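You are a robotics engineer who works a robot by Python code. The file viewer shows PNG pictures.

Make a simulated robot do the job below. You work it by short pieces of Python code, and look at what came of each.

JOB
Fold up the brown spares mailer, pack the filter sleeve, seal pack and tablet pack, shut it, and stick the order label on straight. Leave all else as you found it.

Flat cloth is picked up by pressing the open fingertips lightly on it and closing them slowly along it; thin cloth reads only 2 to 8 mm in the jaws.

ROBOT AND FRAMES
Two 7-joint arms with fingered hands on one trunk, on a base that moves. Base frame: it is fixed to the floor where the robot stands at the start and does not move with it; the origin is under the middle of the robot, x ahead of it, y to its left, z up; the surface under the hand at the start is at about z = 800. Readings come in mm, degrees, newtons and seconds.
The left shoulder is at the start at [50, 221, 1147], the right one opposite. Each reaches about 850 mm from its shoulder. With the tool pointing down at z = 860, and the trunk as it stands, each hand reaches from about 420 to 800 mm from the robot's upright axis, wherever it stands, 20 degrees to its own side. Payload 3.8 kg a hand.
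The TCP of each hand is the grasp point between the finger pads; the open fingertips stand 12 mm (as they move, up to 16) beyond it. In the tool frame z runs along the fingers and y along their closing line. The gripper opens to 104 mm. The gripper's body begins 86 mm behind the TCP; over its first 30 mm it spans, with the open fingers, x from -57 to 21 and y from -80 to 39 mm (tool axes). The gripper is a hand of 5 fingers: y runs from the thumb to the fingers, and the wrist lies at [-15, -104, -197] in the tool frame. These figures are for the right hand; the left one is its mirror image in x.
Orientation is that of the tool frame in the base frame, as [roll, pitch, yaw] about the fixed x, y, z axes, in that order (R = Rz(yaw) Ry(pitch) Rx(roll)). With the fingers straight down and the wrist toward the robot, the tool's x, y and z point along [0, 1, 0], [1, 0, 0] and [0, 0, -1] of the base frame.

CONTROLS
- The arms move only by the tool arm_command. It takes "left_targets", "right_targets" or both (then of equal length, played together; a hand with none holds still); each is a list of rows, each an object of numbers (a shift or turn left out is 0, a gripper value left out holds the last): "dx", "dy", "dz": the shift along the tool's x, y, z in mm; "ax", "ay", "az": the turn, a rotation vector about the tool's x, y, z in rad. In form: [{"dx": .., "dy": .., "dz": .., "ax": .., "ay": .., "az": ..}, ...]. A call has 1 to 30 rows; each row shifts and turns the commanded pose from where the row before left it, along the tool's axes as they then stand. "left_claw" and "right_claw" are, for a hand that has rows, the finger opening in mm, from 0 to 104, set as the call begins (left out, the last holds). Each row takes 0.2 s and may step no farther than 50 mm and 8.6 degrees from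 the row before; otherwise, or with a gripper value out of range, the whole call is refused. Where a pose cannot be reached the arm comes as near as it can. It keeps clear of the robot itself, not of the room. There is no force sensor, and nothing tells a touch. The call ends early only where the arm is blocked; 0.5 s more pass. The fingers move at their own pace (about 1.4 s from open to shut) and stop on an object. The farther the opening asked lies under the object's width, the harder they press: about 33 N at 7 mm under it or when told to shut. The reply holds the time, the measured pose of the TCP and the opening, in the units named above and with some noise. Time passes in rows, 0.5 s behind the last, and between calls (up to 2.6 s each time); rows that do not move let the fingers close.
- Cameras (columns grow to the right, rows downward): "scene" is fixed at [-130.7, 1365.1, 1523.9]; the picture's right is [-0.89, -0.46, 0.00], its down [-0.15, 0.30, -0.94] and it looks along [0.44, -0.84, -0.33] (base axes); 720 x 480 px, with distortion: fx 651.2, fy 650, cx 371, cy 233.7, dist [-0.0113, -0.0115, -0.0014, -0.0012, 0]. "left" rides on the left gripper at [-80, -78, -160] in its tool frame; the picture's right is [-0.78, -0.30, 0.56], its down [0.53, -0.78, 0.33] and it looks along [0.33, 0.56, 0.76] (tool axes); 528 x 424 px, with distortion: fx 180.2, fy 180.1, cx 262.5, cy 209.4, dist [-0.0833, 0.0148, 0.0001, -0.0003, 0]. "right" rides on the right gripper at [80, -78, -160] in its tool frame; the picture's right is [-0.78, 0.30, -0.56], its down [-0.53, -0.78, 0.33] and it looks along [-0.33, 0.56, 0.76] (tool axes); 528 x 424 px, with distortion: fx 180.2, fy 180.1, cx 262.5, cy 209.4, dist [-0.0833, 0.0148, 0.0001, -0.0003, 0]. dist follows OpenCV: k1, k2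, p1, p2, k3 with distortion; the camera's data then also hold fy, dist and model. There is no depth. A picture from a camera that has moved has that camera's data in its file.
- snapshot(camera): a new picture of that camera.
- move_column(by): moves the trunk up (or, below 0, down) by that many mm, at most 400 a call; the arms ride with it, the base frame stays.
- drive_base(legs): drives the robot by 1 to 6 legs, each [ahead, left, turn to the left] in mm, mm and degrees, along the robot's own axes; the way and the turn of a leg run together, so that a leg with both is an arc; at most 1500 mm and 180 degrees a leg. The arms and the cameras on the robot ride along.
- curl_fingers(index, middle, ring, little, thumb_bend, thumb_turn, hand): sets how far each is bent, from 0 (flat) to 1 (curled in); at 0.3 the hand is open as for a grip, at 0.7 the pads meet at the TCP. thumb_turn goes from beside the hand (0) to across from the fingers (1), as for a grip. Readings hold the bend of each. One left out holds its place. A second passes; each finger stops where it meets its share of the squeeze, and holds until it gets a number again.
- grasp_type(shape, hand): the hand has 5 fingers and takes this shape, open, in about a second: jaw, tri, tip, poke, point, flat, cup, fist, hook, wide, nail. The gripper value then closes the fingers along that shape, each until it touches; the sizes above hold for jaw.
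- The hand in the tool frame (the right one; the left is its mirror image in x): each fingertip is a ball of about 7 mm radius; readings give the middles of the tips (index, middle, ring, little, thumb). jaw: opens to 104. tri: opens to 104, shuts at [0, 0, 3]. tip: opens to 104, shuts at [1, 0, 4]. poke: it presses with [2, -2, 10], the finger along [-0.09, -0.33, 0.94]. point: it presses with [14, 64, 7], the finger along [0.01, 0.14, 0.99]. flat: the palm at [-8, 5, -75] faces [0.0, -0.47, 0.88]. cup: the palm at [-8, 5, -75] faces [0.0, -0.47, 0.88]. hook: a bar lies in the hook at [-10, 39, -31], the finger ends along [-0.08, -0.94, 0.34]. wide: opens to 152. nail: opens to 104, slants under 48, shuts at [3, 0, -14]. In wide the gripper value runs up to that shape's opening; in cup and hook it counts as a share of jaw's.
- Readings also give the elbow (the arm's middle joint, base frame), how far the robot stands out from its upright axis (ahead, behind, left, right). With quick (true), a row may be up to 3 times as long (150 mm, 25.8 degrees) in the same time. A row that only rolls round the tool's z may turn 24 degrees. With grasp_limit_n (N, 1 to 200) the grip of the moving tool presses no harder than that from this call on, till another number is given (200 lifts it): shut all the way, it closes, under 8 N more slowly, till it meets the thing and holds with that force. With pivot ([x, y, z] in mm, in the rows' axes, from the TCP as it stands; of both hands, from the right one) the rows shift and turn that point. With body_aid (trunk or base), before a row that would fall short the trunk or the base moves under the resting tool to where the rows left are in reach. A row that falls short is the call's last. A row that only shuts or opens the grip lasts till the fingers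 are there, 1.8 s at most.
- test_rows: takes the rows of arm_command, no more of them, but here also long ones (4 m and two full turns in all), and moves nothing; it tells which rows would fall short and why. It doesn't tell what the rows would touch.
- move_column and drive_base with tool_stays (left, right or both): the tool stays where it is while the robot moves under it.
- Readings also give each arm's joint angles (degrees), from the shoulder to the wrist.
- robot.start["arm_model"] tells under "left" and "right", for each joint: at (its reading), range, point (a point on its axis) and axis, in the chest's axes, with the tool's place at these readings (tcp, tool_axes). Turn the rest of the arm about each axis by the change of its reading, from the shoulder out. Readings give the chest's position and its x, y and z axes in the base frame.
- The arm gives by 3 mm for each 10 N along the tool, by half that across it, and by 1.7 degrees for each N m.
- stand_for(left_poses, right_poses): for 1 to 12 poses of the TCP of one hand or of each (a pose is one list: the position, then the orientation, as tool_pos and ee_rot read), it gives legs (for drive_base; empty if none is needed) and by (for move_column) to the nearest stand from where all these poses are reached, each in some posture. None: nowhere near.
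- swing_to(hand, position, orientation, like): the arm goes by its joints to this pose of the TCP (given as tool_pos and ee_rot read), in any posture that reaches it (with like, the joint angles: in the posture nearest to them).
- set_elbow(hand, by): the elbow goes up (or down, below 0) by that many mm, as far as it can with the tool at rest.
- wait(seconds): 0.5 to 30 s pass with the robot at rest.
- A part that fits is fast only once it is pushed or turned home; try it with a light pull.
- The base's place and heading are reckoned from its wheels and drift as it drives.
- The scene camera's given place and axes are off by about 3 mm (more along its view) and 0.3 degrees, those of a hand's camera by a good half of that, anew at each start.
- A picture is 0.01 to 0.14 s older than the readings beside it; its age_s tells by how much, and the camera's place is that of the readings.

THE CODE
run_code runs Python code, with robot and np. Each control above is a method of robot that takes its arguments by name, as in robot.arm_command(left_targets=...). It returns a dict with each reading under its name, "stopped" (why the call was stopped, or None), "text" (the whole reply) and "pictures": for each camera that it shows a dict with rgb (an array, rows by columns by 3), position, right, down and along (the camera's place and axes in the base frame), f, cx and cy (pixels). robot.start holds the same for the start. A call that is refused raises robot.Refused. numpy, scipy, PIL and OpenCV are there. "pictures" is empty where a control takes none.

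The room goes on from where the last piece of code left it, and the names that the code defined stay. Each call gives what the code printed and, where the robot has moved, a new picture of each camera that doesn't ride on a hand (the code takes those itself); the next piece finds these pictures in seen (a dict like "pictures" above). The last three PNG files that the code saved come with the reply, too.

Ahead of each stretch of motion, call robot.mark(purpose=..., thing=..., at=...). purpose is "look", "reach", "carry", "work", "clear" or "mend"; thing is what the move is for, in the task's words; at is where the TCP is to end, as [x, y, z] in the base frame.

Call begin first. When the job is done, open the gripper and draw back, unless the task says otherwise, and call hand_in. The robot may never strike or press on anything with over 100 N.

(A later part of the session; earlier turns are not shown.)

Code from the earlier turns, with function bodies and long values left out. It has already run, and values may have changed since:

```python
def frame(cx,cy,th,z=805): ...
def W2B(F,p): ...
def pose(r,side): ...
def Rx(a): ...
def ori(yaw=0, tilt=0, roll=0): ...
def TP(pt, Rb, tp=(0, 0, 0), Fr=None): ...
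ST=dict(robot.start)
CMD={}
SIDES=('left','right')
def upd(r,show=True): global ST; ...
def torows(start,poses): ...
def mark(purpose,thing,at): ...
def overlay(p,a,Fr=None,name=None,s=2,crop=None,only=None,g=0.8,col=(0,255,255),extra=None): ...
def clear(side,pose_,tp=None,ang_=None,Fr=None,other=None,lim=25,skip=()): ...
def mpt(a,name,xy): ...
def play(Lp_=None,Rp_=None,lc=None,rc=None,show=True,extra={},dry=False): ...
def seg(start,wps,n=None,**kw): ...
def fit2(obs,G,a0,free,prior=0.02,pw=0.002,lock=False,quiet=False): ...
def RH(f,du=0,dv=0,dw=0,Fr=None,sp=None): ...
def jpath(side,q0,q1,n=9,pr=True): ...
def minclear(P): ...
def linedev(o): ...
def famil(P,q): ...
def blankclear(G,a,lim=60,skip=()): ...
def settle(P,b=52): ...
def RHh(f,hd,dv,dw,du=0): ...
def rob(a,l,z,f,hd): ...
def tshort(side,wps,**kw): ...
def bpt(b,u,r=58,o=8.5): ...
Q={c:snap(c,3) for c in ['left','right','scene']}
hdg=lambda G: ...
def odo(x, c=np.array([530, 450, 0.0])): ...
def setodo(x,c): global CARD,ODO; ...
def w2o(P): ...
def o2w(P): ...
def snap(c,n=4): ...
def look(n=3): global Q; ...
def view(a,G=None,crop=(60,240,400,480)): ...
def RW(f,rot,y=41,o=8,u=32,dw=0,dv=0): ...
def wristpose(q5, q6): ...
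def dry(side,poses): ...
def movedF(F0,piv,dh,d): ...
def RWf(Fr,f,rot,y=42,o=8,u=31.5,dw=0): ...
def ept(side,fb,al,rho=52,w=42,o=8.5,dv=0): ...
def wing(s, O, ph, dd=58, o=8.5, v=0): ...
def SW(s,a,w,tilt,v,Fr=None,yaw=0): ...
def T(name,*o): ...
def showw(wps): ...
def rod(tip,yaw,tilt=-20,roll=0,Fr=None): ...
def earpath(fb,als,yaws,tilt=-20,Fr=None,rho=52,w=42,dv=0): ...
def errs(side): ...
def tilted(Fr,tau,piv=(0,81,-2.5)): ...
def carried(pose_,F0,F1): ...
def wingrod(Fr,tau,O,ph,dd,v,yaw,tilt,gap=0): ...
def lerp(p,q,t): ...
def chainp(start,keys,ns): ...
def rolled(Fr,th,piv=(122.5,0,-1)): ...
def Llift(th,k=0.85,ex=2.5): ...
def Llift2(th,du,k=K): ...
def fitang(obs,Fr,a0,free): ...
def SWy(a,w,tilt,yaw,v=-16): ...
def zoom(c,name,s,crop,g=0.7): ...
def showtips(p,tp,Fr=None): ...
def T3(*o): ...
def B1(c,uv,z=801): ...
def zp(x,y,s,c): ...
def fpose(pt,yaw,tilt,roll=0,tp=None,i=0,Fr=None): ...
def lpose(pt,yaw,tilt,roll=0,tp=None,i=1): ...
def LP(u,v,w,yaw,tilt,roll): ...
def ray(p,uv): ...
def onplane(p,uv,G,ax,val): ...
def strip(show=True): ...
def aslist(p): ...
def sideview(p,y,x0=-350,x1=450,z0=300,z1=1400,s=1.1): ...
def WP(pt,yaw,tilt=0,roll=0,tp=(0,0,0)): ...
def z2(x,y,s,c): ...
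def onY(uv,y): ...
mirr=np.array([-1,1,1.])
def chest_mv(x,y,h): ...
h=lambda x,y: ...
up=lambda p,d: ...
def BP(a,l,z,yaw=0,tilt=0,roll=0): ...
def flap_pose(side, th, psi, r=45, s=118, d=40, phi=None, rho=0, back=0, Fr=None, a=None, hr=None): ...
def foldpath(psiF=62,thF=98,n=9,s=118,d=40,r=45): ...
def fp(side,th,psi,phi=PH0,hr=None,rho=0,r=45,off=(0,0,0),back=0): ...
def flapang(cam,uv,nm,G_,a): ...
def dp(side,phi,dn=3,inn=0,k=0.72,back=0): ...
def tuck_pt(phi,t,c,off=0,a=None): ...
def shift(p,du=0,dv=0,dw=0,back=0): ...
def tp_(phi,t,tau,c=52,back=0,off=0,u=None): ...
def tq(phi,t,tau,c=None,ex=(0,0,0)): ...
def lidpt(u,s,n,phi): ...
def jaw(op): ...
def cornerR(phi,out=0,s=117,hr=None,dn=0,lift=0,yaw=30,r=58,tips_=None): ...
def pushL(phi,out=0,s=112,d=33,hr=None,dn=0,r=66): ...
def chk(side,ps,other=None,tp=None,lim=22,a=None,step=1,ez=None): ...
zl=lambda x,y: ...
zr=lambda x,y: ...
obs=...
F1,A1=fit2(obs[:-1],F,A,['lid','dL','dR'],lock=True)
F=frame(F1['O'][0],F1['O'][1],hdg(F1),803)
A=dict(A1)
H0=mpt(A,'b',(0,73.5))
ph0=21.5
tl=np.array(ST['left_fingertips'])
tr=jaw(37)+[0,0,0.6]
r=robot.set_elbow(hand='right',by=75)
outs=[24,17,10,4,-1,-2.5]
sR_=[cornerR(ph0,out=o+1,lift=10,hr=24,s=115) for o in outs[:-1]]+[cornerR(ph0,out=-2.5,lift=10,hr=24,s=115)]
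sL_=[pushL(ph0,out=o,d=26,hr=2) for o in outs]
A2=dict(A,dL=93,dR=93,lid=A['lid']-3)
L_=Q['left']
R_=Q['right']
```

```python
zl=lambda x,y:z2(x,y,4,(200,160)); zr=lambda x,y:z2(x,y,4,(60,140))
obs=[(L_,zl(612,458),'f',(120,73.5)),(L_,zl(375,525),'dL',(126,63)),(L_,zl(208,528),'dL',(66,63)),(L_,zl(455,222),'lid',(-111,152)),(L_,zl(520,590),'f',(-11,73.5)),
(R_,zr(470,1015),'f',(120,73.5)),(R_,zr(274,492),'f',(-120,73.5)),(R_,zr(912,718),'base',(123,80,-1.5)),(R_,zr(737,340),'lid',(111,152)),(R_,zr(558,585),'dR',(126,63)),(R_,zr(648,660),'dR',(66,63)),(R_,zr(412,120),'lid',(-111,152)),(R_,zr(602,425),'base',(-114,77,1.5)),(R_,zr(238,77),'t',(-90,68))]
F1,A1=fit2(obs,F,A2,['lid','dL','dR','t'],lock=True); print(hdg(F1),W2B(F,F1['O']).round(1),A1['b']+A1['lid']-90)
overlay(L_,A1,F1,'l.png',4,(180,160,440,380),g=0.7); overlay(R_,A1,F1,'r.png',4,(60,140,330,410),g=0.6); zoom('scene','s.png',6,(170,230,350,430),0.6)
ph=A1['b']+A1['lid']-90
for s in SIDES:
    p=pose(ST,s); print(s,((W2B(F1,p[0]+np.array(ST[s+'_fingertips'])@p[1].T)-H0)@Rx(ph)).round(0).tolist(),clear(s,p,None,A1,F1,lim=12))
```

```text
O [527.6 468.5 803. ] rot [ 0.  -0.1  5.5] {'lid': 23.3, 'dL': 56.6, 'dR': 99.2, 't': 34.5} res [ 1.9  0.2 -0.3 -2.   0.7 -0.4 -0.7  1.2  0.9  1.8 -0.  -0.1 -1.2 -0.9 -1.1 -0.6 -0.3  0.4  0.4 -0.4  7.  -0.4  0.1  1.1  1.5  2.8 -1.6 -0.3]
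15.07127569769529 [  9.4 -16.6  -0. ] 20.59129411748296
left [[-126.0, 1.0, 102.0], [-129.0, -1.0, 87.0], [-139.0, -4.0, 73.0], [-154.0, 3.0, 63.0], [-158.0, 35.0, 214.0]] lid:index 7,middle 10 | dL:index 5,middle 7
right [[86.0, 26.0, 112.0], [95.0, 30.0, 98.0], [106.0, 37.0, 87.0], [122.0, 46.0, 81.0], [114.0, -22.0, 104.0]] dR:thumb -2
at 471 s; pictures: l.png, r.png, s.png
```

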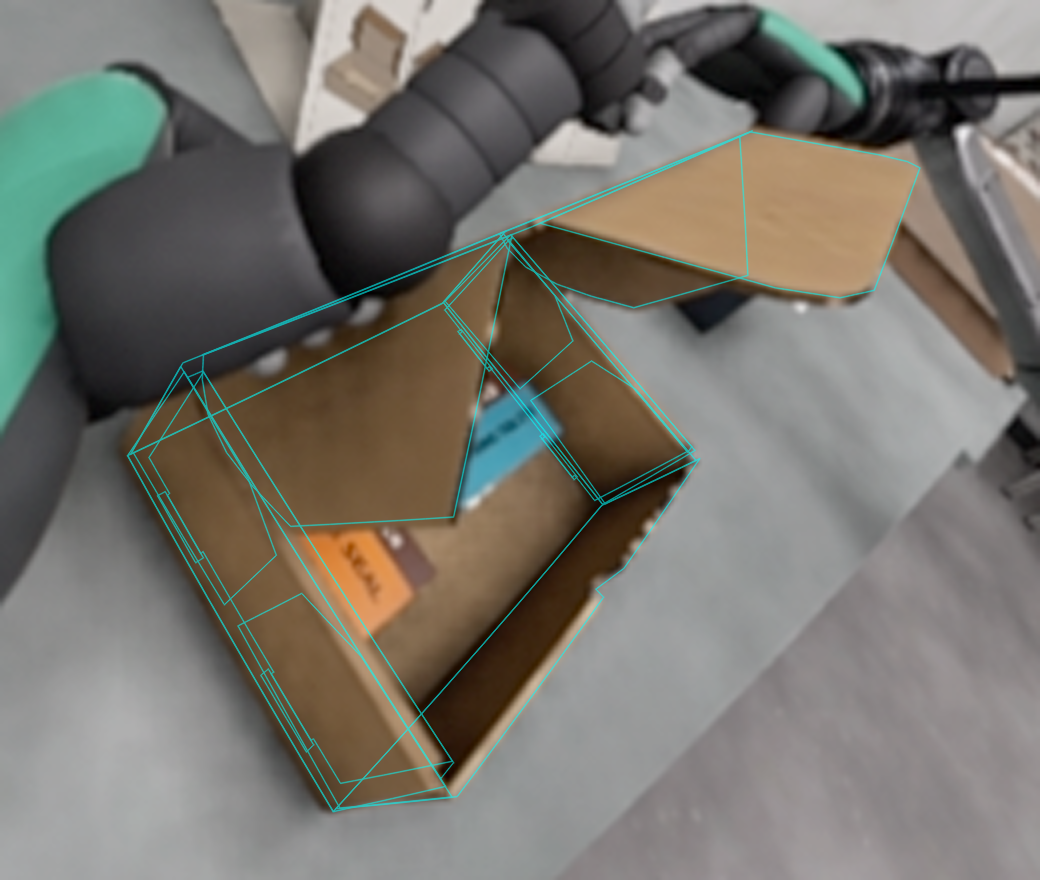

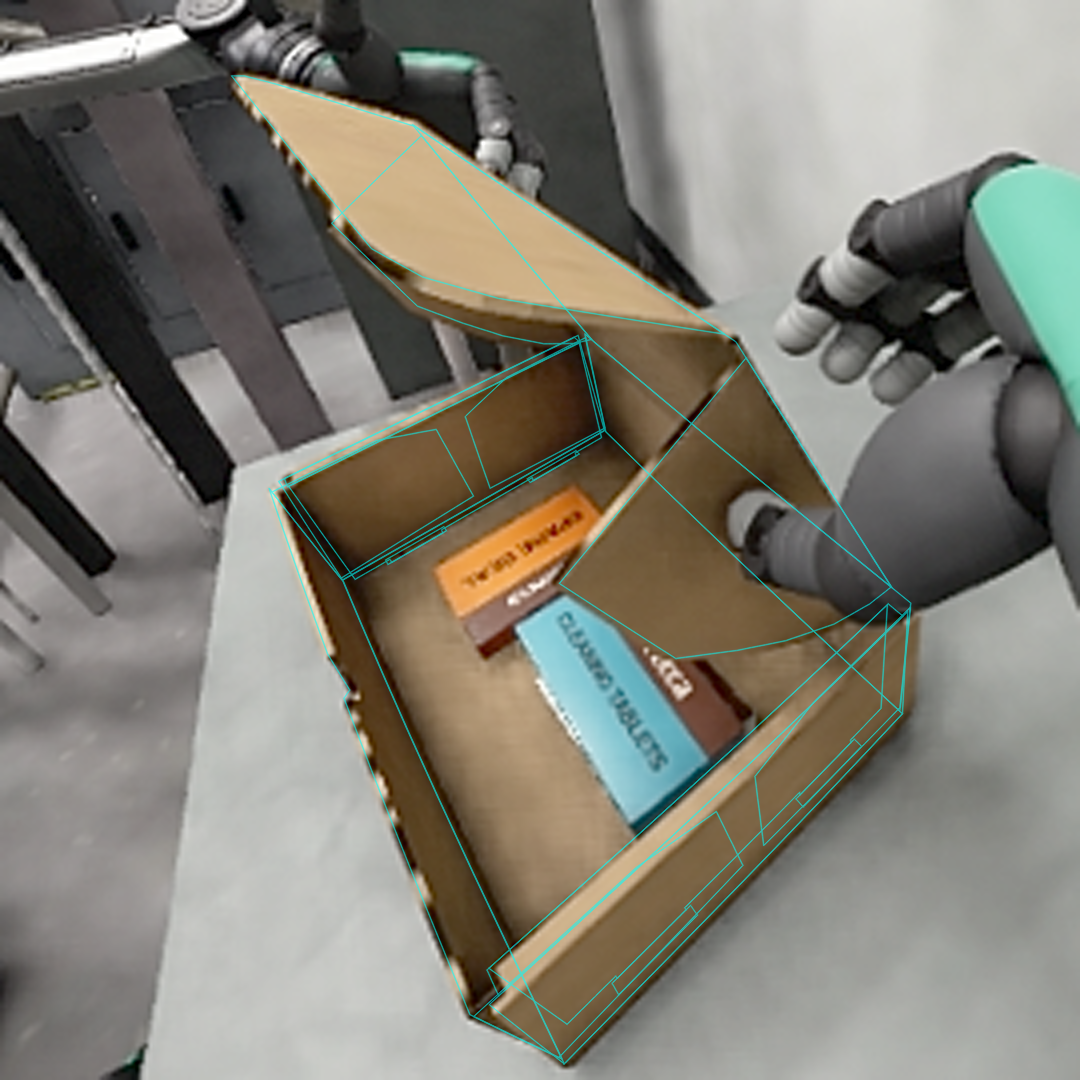

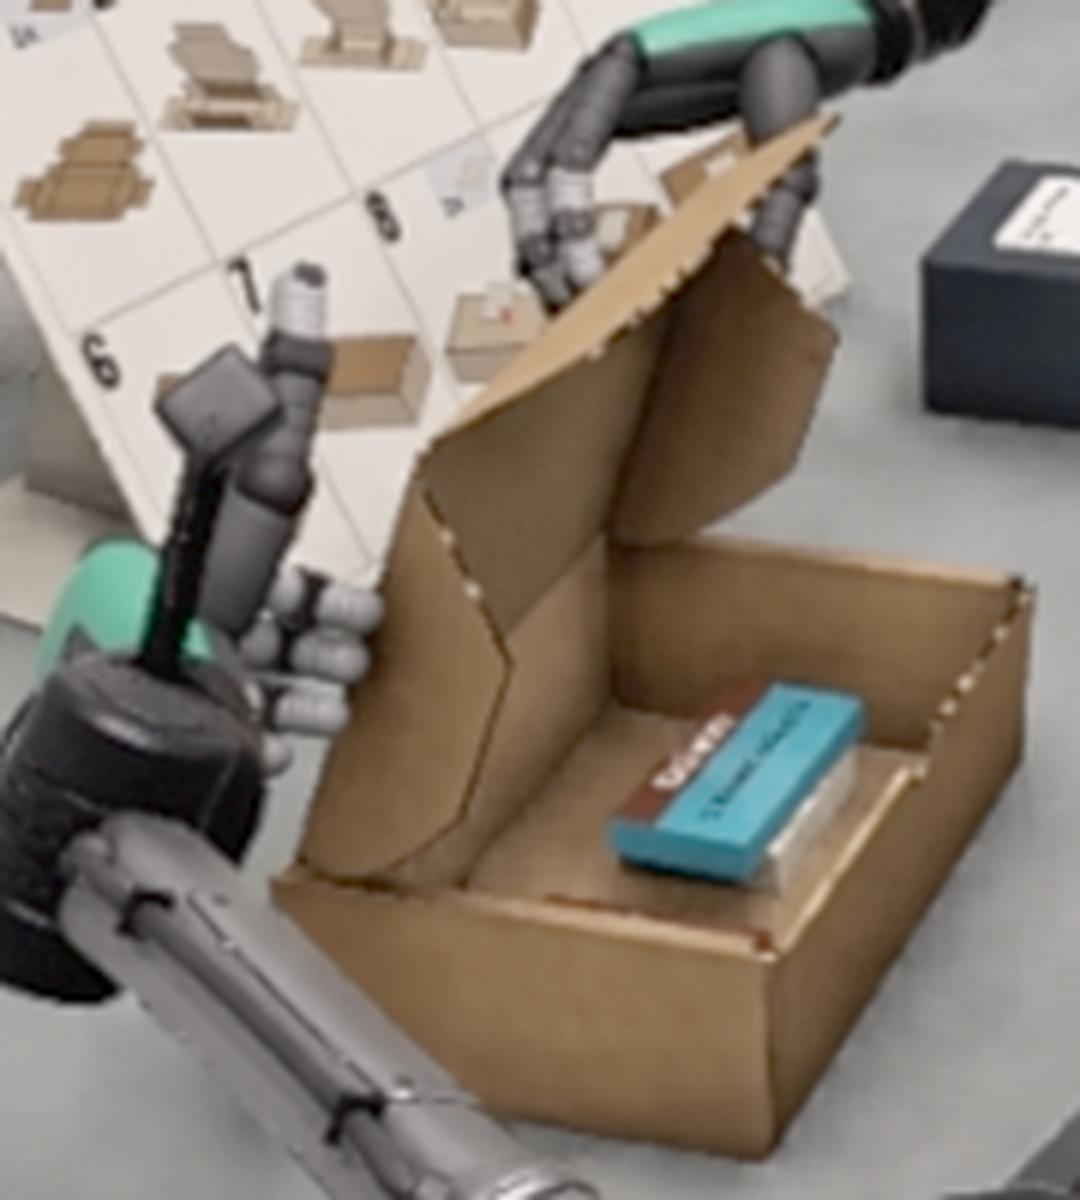

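```python
F=frame(F1['O'][0],F1['O'][1],hdg(F1),803); A=dict(A1); ph0=A['b']+A['lid']-90
tr=jaw(47)+[0,0,0.5]
def corner(side,phi,out=0,s=116,hr=None,dn=0,lift=0,yaw=30,r=58):
    sg=1 if side=='right' else -1; t=tr*[sg,1,1]
    Rb=Rx(24+(phi-24)*0.45 if hr is None else hr)@ori(sg*yaw,0,sg*r)
    du=(Rb@(t[4]-t[0]))[0]
    return TP(lidpt(sg*(118+out)-du,s,8.5+lift,phi)-[0,0,dn],Rb,t[0])
pl_=corner('left',ph0,out=48,lift=13,hr=22); pr_=corner('right',ph0,out=38,lift=13,hr=22)
sL_=seg(CMD['left'],[shift(CMD['left'],-30,4,4),pl_],n=6); sR_=seg(CMD['right'],[shift(CMD['right'],16,0,0),pr_],n=6)
a=dict(A,dL=56,dR=56)
chk('left',sL_,None,jaw(47)*mirr,lim=18,a=a); chk('right',sR_,None,jaw(47),lim=18,a=a)
print(robot.test_rows(left_targets=torows(CMD['left'],sL_+[corner('left',ph0,lift=13,hr=22),corner('left',45),corner('left',64)]),right_targets=torows(CMD['right'],sR_+[corner('right',ph0,lift=13,hr=22),corner('right',45),corner('right',64)]))['text'].split('\n')[0])
mark('mend','dust flaps',pl_[0].round().tolist())
play(sL_,sR_,rc=48)
play([CMD['left']],None,lc=48,extra=dict(grasp_limit_n=200))
print(ST['left_fingertips'],ST['left_bend'],ST['right_fingertips'])
```

```text
1 [-148.   39.  166.] [ 50  59 -47  99 127 -42   9] 0 el [-508. -293.  227.] dL:thumb 8
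2 [-159.   41.  169.] [ 50  59 -46  98 127 -44   4] 0 el [-510. -295.  229.] 
3 [-157.   41.  172.] [ 50  59 -45  98 126 -45   0] 0 el [-509. -292.  229.] 
4 [-156.   41.  174.] [ 51  58 -45  99 124 -45  -5] 0 el [-508. -290.  229.] 
5 [-154.   41.  177.] [ 51  58 -44  99 123 -46  -9] 0 el [-507. -288.  229.] 
6 [-153.   41.  178.] [ 52  58 -44 100 122 -46 -11] 0 el [-506. -288.  229.] 
1 [105.  48. 177.] [ 35  45 -16  98 105 -60  -8] 0 el [ 373. -319.  165.] lid:thumb 17 | dR:thumb -9
2 [115.  48. 177.] [ 35  46 -15  97 106 -61  -9] 0 el [ 375. -321.  166.] dR:thumb -7
3 [123.  46. 177.] [ 35  46 -15  95 107 -63 -11] 0 el [ 376. -319.  168.] dR:thumb -3
4 [131.  44. 178.] [ 36  46 -15  93 109 -66 -12] 0 el [ 376. -317.  170.] lid:index 17 | dR:thumb 3,index 17
5 [139.  42. 178.] [ 37  46 -14  91 111 -69 -14] 0 el [ 376. -314.  173.] lid:index 16 | dR:thumb 9,index 16
6 [143.  41. 178.] [ 38  46 -14  90 111 -70 -14] 0 el [ 376. -312.  174.] lid:index 16 | dR:thumb 12,index 16
every row is in reach
left box [-151.3   41.6  177.3] err [ 1.4  0.7 -0.8] aerr [ 0.1 -0.1  0.1] w 106.6 elbow [119.8, 881.2, 1030.0] q [ 50.  57. -43. 100. 121. -46. -11.]
right box [144.1  41.4 175.8] err [ 1.5  0.5 -2.3] aerr [0.2 0.2 0.3] w 47.9 elbow [323.5, 26.1, 976.9] q [ 37.  46. -14.  90. 111. -70. -15.]
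left box [-151.4   41.7  177.3] err [ 1.2  0.7 -0.8] aerr [ 0. -0.  0.] w 48.0 elbow [119.8, 881.2, 1030.0] q [ 50.  57. -43. 100. 121. -46. -11.]
right box [144.1  41.3 175.7] err [ 1.5  0.4 -2.4] aerr [0.2 0.2 0.2] w 47.9 elbow [323.5, 26.1, 976.9] q [ 37.  46. -14.  90. 111. -70. -15.]
[[-6.2, 31.0, 3.6], [11.2, 31.0, 3.4], [26.7, 31.2, -0.3], [43.1, 34.1, -11.7], [1.4, -32.4, 3.1]] [0.51, 0.52, 0.52, 0.51, 0.51, 1.0] [[6.1, 31.2, 4.6], [-11.2, 31.5, 4.1], [-28.1, 32.1, -0.2], [-41.6, 32.6, -12.4], [-0.2, -31.8, 2.7]]
at 475 s; pictures: scene
```

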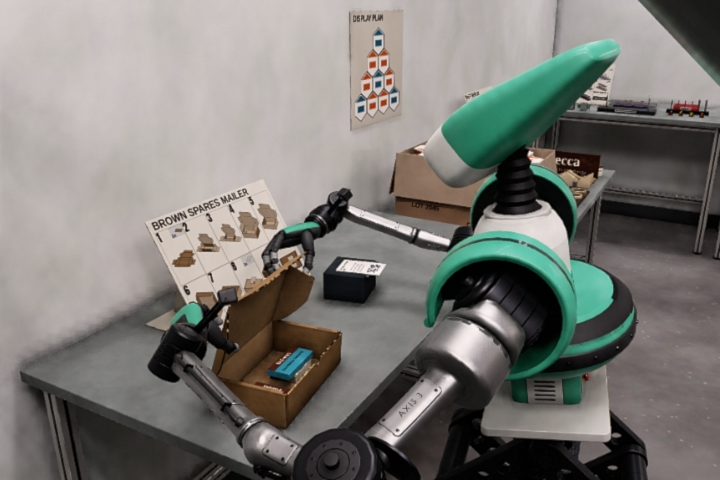

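```python
look(3); L_=Q['left'];R_=Q['right']; A=dict(A,dL=56,dR=56)
overlay(L_,A,F,'l.png',4,(200,140,470,400),g=0.7); overlay(R_,A,F,'r.png',4,(60,140,330,410),g=0.6)
```

```text
at 475 s; pictures: l.png, r.png
```

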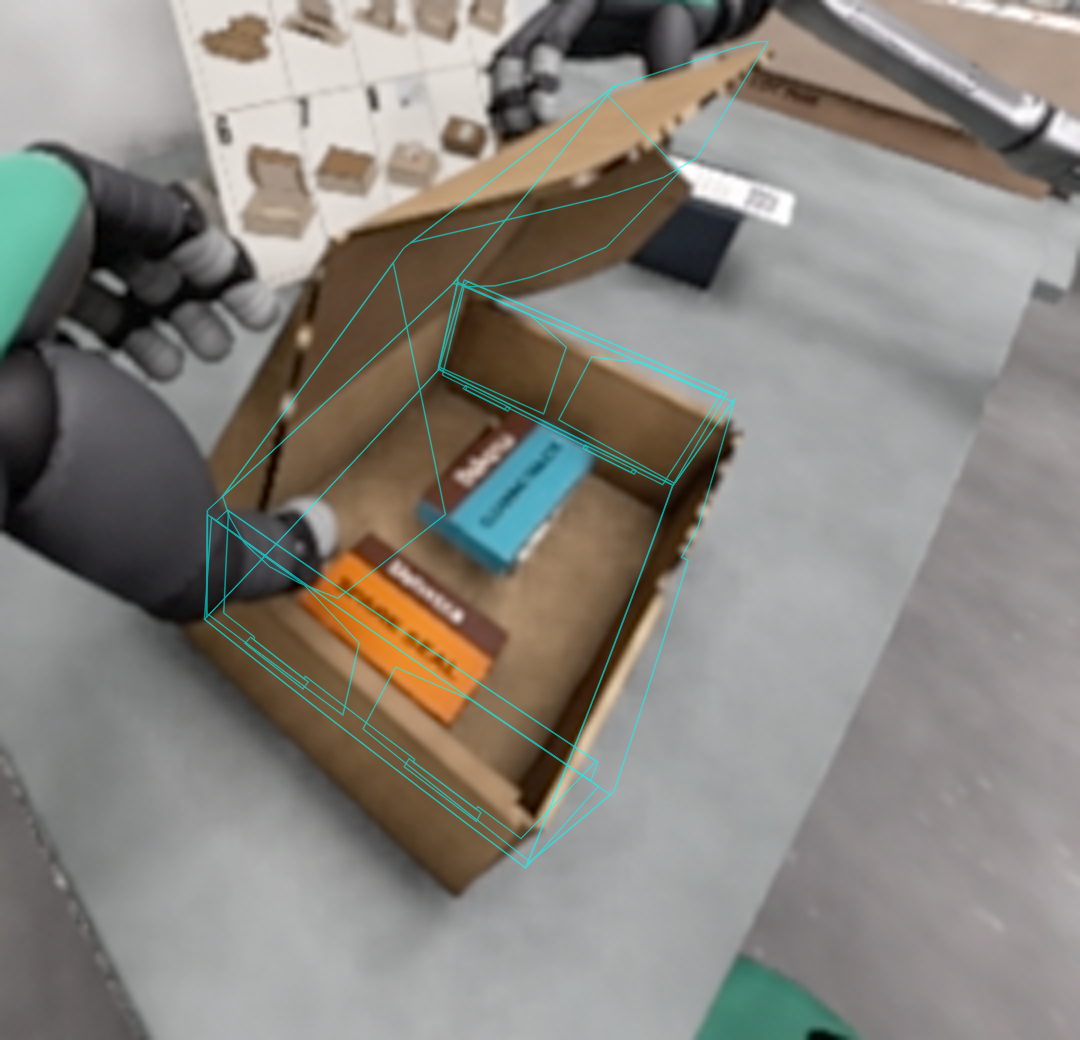

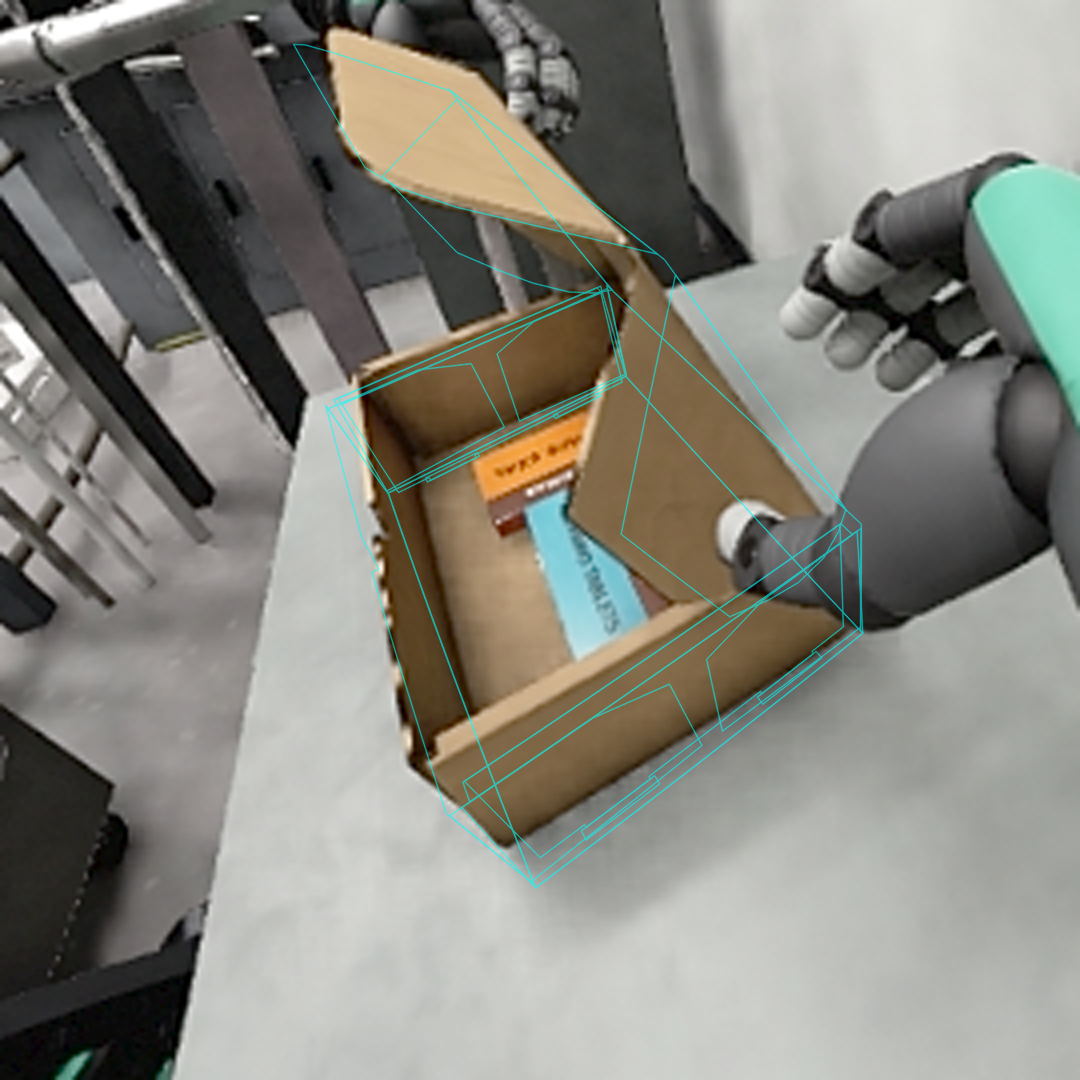

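```python
zl=lambda x,y:z2(x,y,4,(200,140)); zr=lambda x,y:z2(x,y,4,(60,140))
obs=[(L_,zl(742,432),'f',(120,73.5)),(L_,zl(535,832),'f',(-120,73.5)),(L_,zl(458,897),'base',(-123,-80,-1.5)),(L_,zl(335,243),'lid',(-111,152)),(L_,zl(692,190),'dR',(126,63)),(L_,zl(625,263),'dR',(66,63)),(L_,zl(186,632),'base',(-123,80,-1.5)),
(R_,zr(410,765),'f',(120,73.5)),(R_,zr(354,378),'f',(-120,73.5)),(R_,zr(506,849),'base',(123,-80,-1.5)),(R_,zr(628,240),'lid',(111,152)),(R_,zr(568,518),'dR',(126,63)),(R_,zr(668,602),'dR',(66,63)),(R_,zr(476,73),'lid',(-111,152)),(R_,zr(335,28),'t',(-96,66))]
F1,A1=fit2(obs,F,A,['lid','dR','t'],lock=True); print(hdg(F1),W2B(F,F1['O']).round(1),A1['b']+A1['lid']-90)
x=flapang(L_,zl(265,510),'dL',F1,A1); print(x); A1['dL']=float(x[0])
overlay(L_,A1,F1,'l.png',4,(200,140,470,400),g=0.7); overlay(R_,A1,F1,'r.png',4,(60,140,330,410),g=0.6); zoom('scene','s.png',6,(170,230,350,430),0.6)
ph=A1['b']+A1['lid']-90
for s in SIDES:
    p=pose(ST,s); print(s,((W2B(F1,p[0]+np.array(ST[s+'_fingertips'])@p[1].T)-H0)@Rx(ph)).round(0).tolist(),clear(s,p,None,A1,F1,lim=12))
```

```text
O [528.7 483.8 802.9] rot [ 0.1 -0.  -5.4] {'lid': 23.1, 'dR': 56.6, 't': 33.6} res [-0.4 -1.4  0.8 -3.6  0.6  0.1 -0.6 -0.6 -0.1 -0.9 -2.5 -0.1 -5.3 -5.6 -0.5 -0.5 -0.6 -1.4 -2.1  0.8 -0.5  2.6 -2.2 -1.8  2.6 -0.4 -0.4  0.9 -1.  -0.2]
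9.673156868504083 [-14.5   5.   -0.1] 20.39420282570812
[37.8 65.7]
left [[-121.0, 7.0, 121.0], [-130.0, 11.0, 107.0], [-141.0, 17.0, 96.0], [-156.0, 27.0, 89.0], [-152.0, -48.0, 114.0]] lid:index 4 | dL:thumb 2,index 4
right [[131.0, 28.0, 111.0], [138.0, 34.0, 97.0], [147.0, 42.0, 84.0], [161.0, 53.0, 79.0], [171.0, -20.0, 104.0]]
at 475 s; pictures: l.png, r.png, s.png
```

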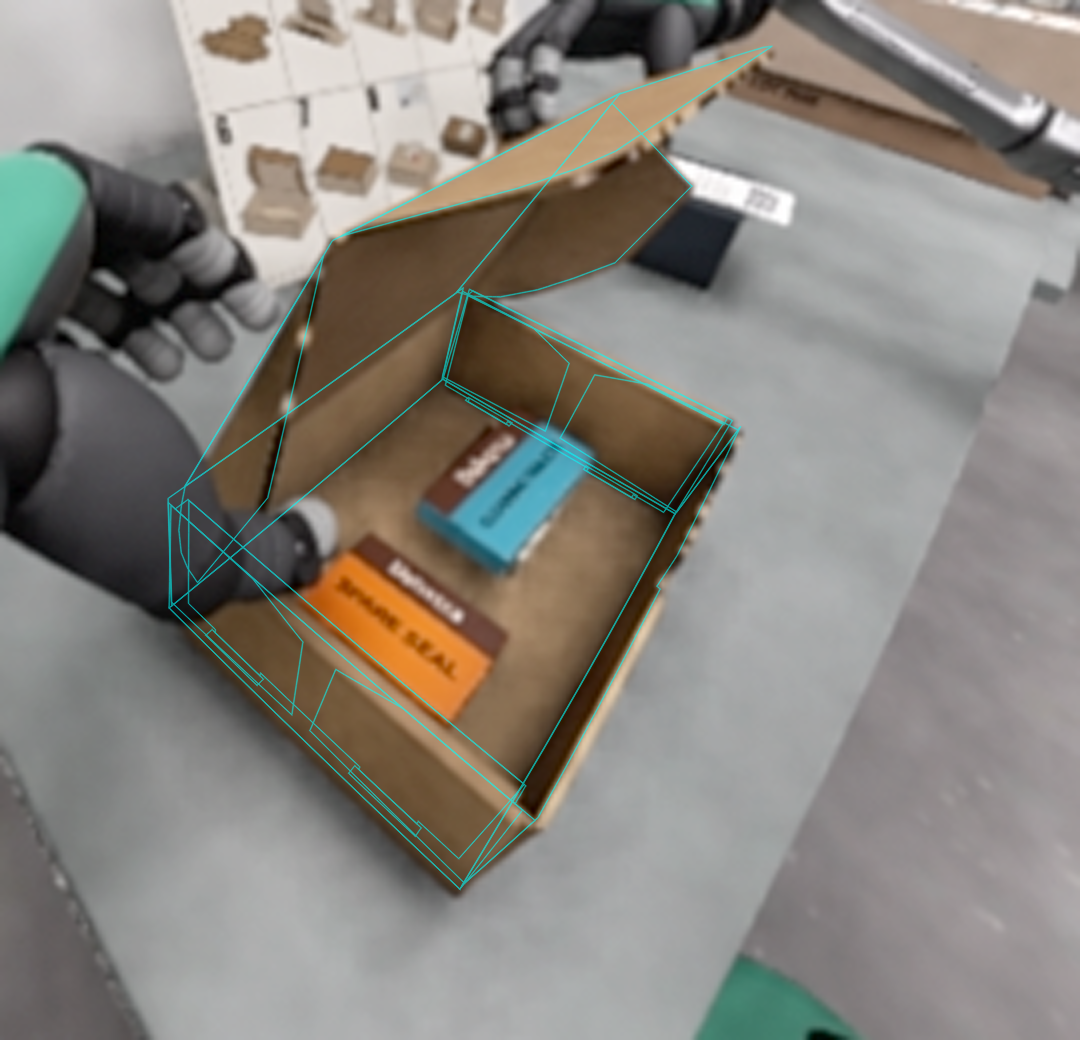

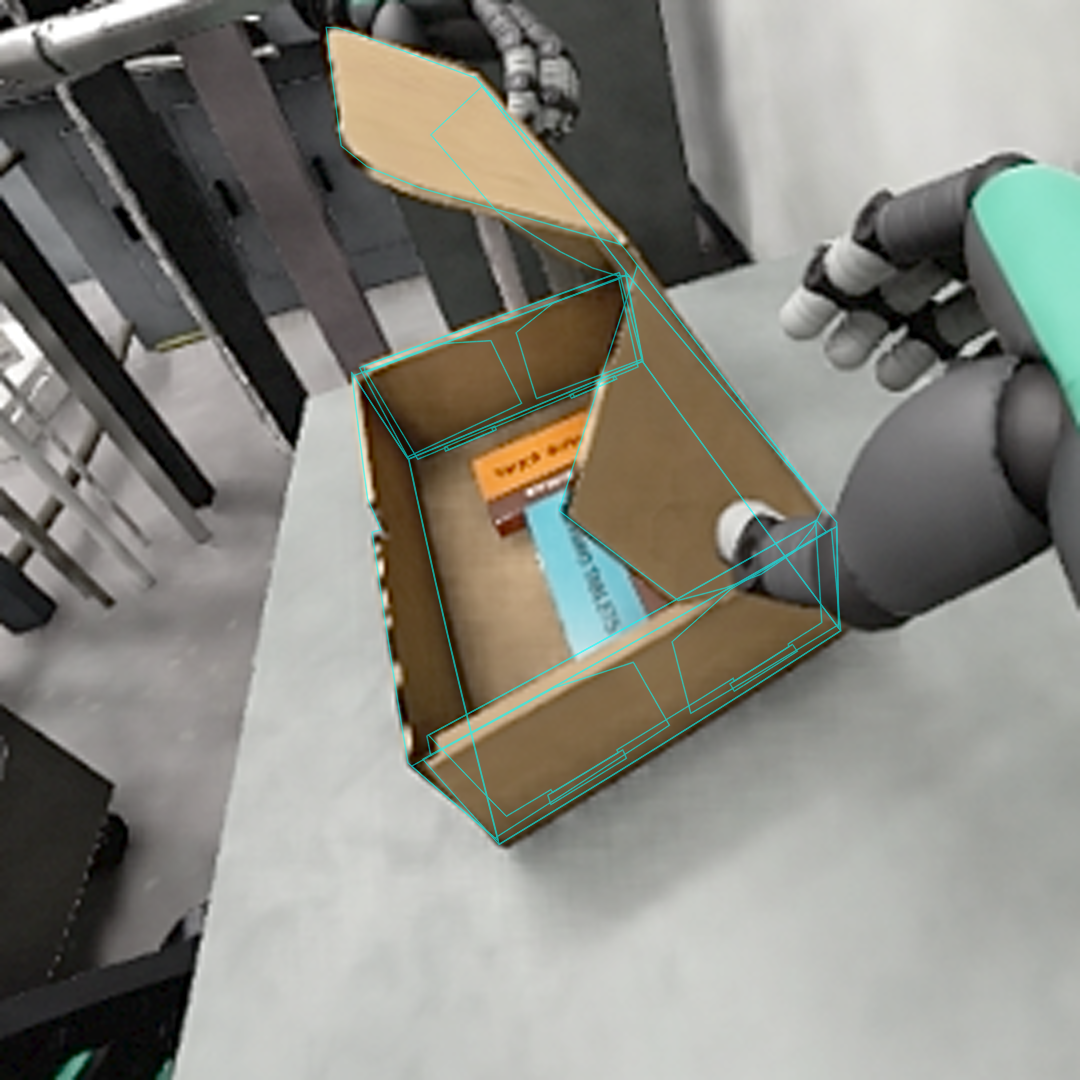

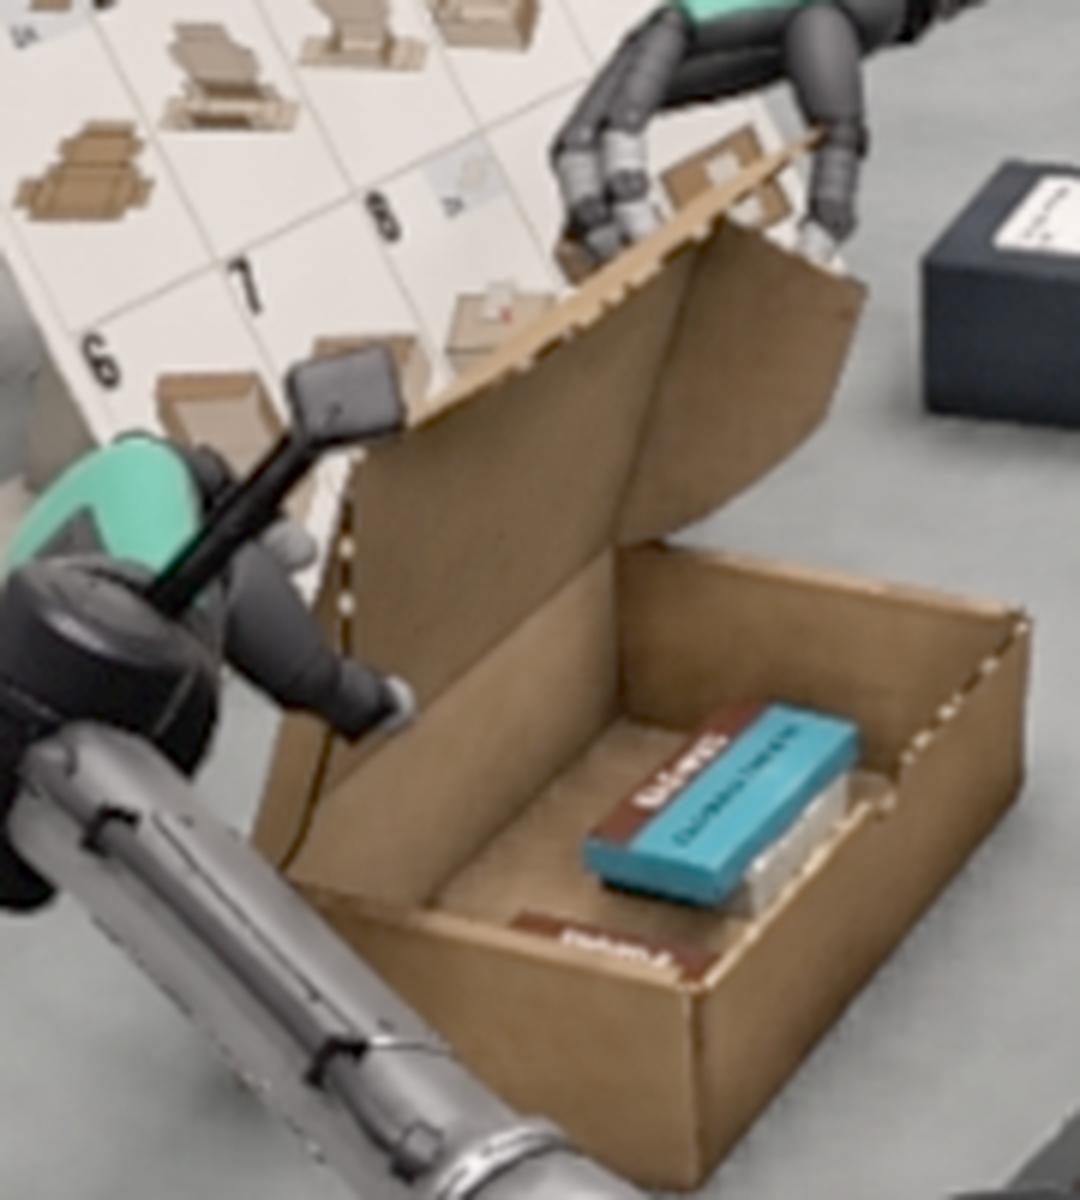

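```python
F=frame(F1['O'][0],F1['O'][1],hdg(F1),803); A=dict(A1); ph0=A['b']+A['lid']-90
def lshift(p,du=0,dn=0,ds=0,phi=None): return (p[0]+F['R']@Rx(ph0 if phi is None else phi)@np.array([du,dn,ds]),p[1])
l1=lshift(CMD['left'],-9,-9); l2=lshift(CMD['left'],-26,-10); 
pl_=corner('left',ph0,out=52,lift=13,hr=22); pr_=corner('right',ph0,out=36,lift=13,hr=22)
sL_=[lerp(CMD['left'],l1,.5),l1,lerp(l1,l2,.6),l2,lerp(l2,pl_,.5),pl_]
sR_=seg(CMD['right'],[pr_],n=6)
for p in sL_: print(((W2B(F,p[0]+np.array(ST['left_fingertips'])@p[1].T)-H0)@Rx(ph0)).round(0)[[0,4]].tolist(),clear('left',p,None,dict(A,dL=40),F,lim=12),'|',clear('left',p,None,dict(A,dL=55),F,lim=12))
print(clear('right',pr_,None,A,F,lim=16))
play(sL_,sR_)
look(3); L_=Q['left'];R_=Q['right']; A=dict(A,dL=52)
overlay(L_,A,F,'l.png',4,(200,140,470,400),g=0.7); overlay(R_,A,F,'r.png',4,(60,140,330,410),g=0.6)
```

```text
[[-127.0, 2.0, 122.0], [-158.0, -54.0, 116.0]] lid:index 8 | dL:index 3,thumb 5 | lid:index 8 | dL:thumb 2,index 6
[[-131.0, -3.0, 122.0], [-162.0, -58.0, 116.0]] dL:index 3,thumb 9,middle 12 | dL:index 7,thumb 8
[[-141.0, -3.0, 122.0], [-172.0, -59.0, 116.0]] dL:index 9 | 
[[-148.0, -4.0, 122.0], [-179.0, -59.0, 116.0]]  | 
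[[-142.0, 9.0, 119.0], [-175.0, -45.0, 112.0]] dL:thumb 8 | 
[[-136.0, 22.0, 116.0], [-171.0, -30.0, 109.0]] dL:thumb 7 | 
lid:index 15 | dR:thumb 11,index 15
left box [-156.8   42.4  177.3] err [-0.2  1.1 -0.8] aerr [-0.  -0.3  0.1] w 47.8 elbow [145.0, 868.9, 1022.0] q [ 55.  52. -43.  88. 125. -57. -19.]
right box [144.2  41.3 177.7] err [ 3.5 -0.1 -0.4] aerr [0.2 0.1 0.2] w 47.9 elbow [301.7, 8.2, 974.3] q [ 31.  48. -12.  99. 108. -62.  -8.]
at 477 s; pictures: scene, l.png, r.png
```

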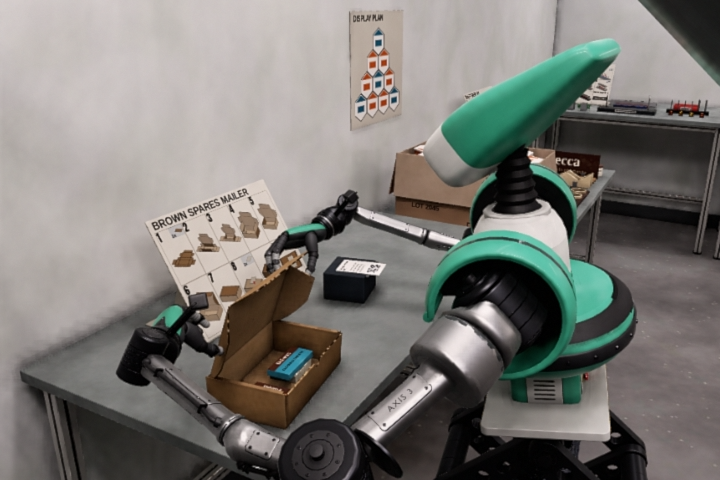

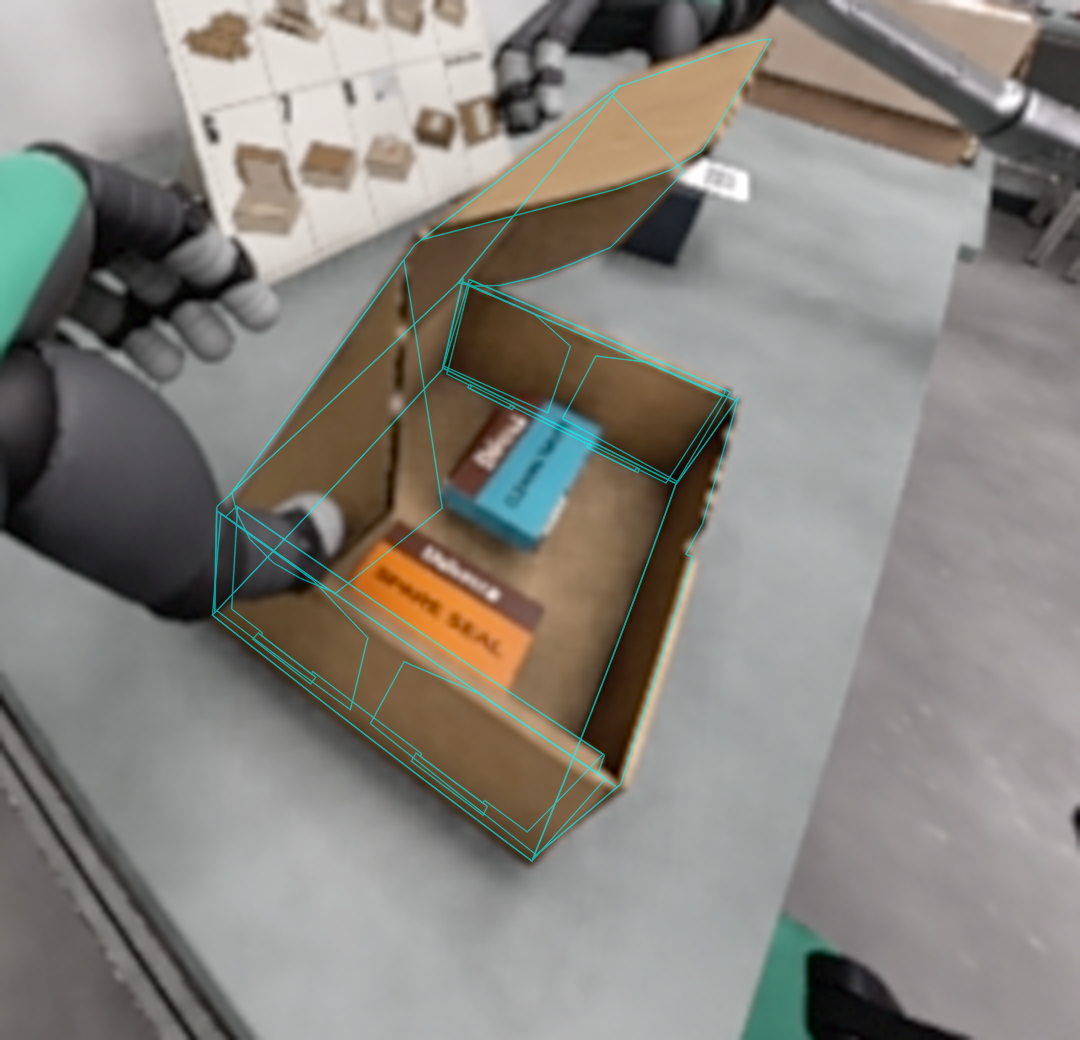

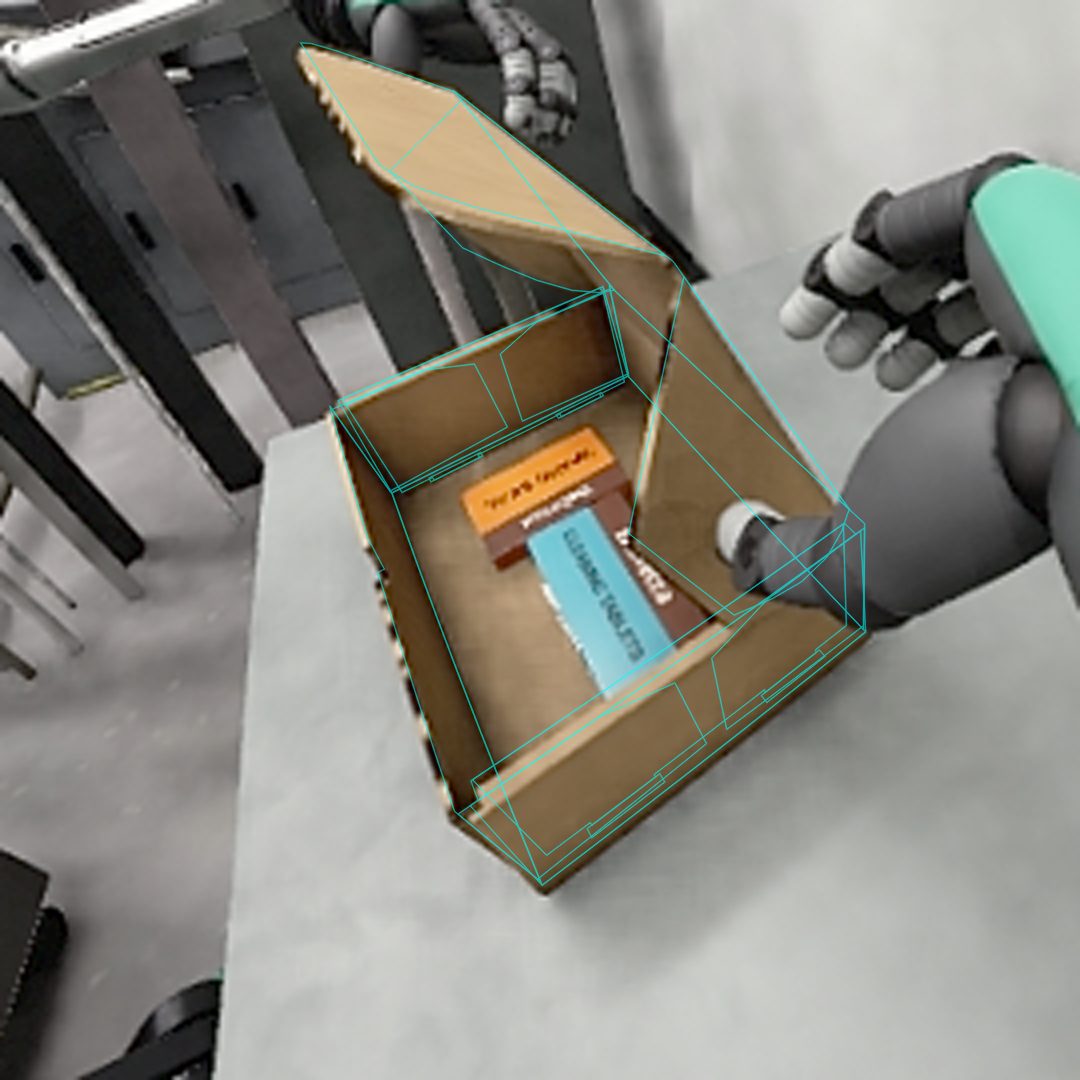

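```python
tr=jaw(62)+[0,0,0.5]
def thumbpose(side,u,n,phi,s=110,hr=None,dn=0,yaw=30,r=58):
    sg=1 if side=='right' else -1; t=tr*[sg,1,1]
    Rb=Rx(24+(phi-24)*0.45 if hr is None else hr)@ori(sg*yaw,0,sg*r)
    return TP(lidpt(sg*u,s,n,phi)-[0,0,dn],Rb,t[4])
kL=[(168,-28),(157,-28),(148,-33),(138,-39),(128,-44),(119,-46),(113,-46)]
kR=[(156,-34),(150,-36),(145,-37),(137,-41),(128,-44),(119,-46),(113,-46)]
sL_=[thumbpose('left',u,n,ph0,hr=22) for u,n in kL]; sR_=[thumbpose('right',u,n,ph0,hr=22) for u,n in kR]
p=sR_[-1]; print(((W2B(F,p[0]+tr@p[1].T)-H0)@Rx(ph0)).round(0).tolist())
mark('work','dust flaps',p[0].round().tolist())
play(sL_[:1],sR_[:1],lc=62,rc=62,show=False)
play(sL_[1:],sR_[1:])
print(ST['left_fingertips'],ST['right_fingertips'])
A2=dict(A,dL=94,dR=94,lid=A['lid']-3)
look(3); L_=Q['left'];R_=Q['right']
overlay(L_,A2,F,'l.png',4,(200,140,470,410),g=0.7); overlay(R_,A2,F,'r.png',4,(60,140,330,410),g=0.6)
```

```text
[[71.0, 18.0, 117.0], [79.0, 24.0, 102.0], [89.0, 30.0, 90.0], [106.0, 40.0, 84.0], [113.0, -46.0, 110.0]]
left box [-97.1  34.2 173.6] err [-1.   1.8 -1.8] aerr [-0.  -0.1 -0.2] w 63.7 elbow [157.7, 863.2, 1020.0] q [ 56.  49. -48.  95. 119. -49. -12.]
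right box [ 98.9  33.5 175.7] err [2.8 1.1 0.3] aerr [ 0.1 -0.   0.2] w 60.3 elbow [307.2, 14.9, 967.0] q [ 33.  47. -17. 103. 104. -57.  -4.]
[[-6.6, 37.9, 3.9], [11.2, 37.3, 4.1], [27.1, 37.6, -0.6], [43.6, 40.7, -12.7], [-0.8, -40.2, 3.1]] [[6.1, 38.9, 4.5], [-10.9, 38.9, 3.1], [-28.1, 37.8, -0.3], [-41.8, 40.1, -11.7], [-0.7, -39.6, 2.6]]
at 479 s; pictures: scene, l.png, r.png
```

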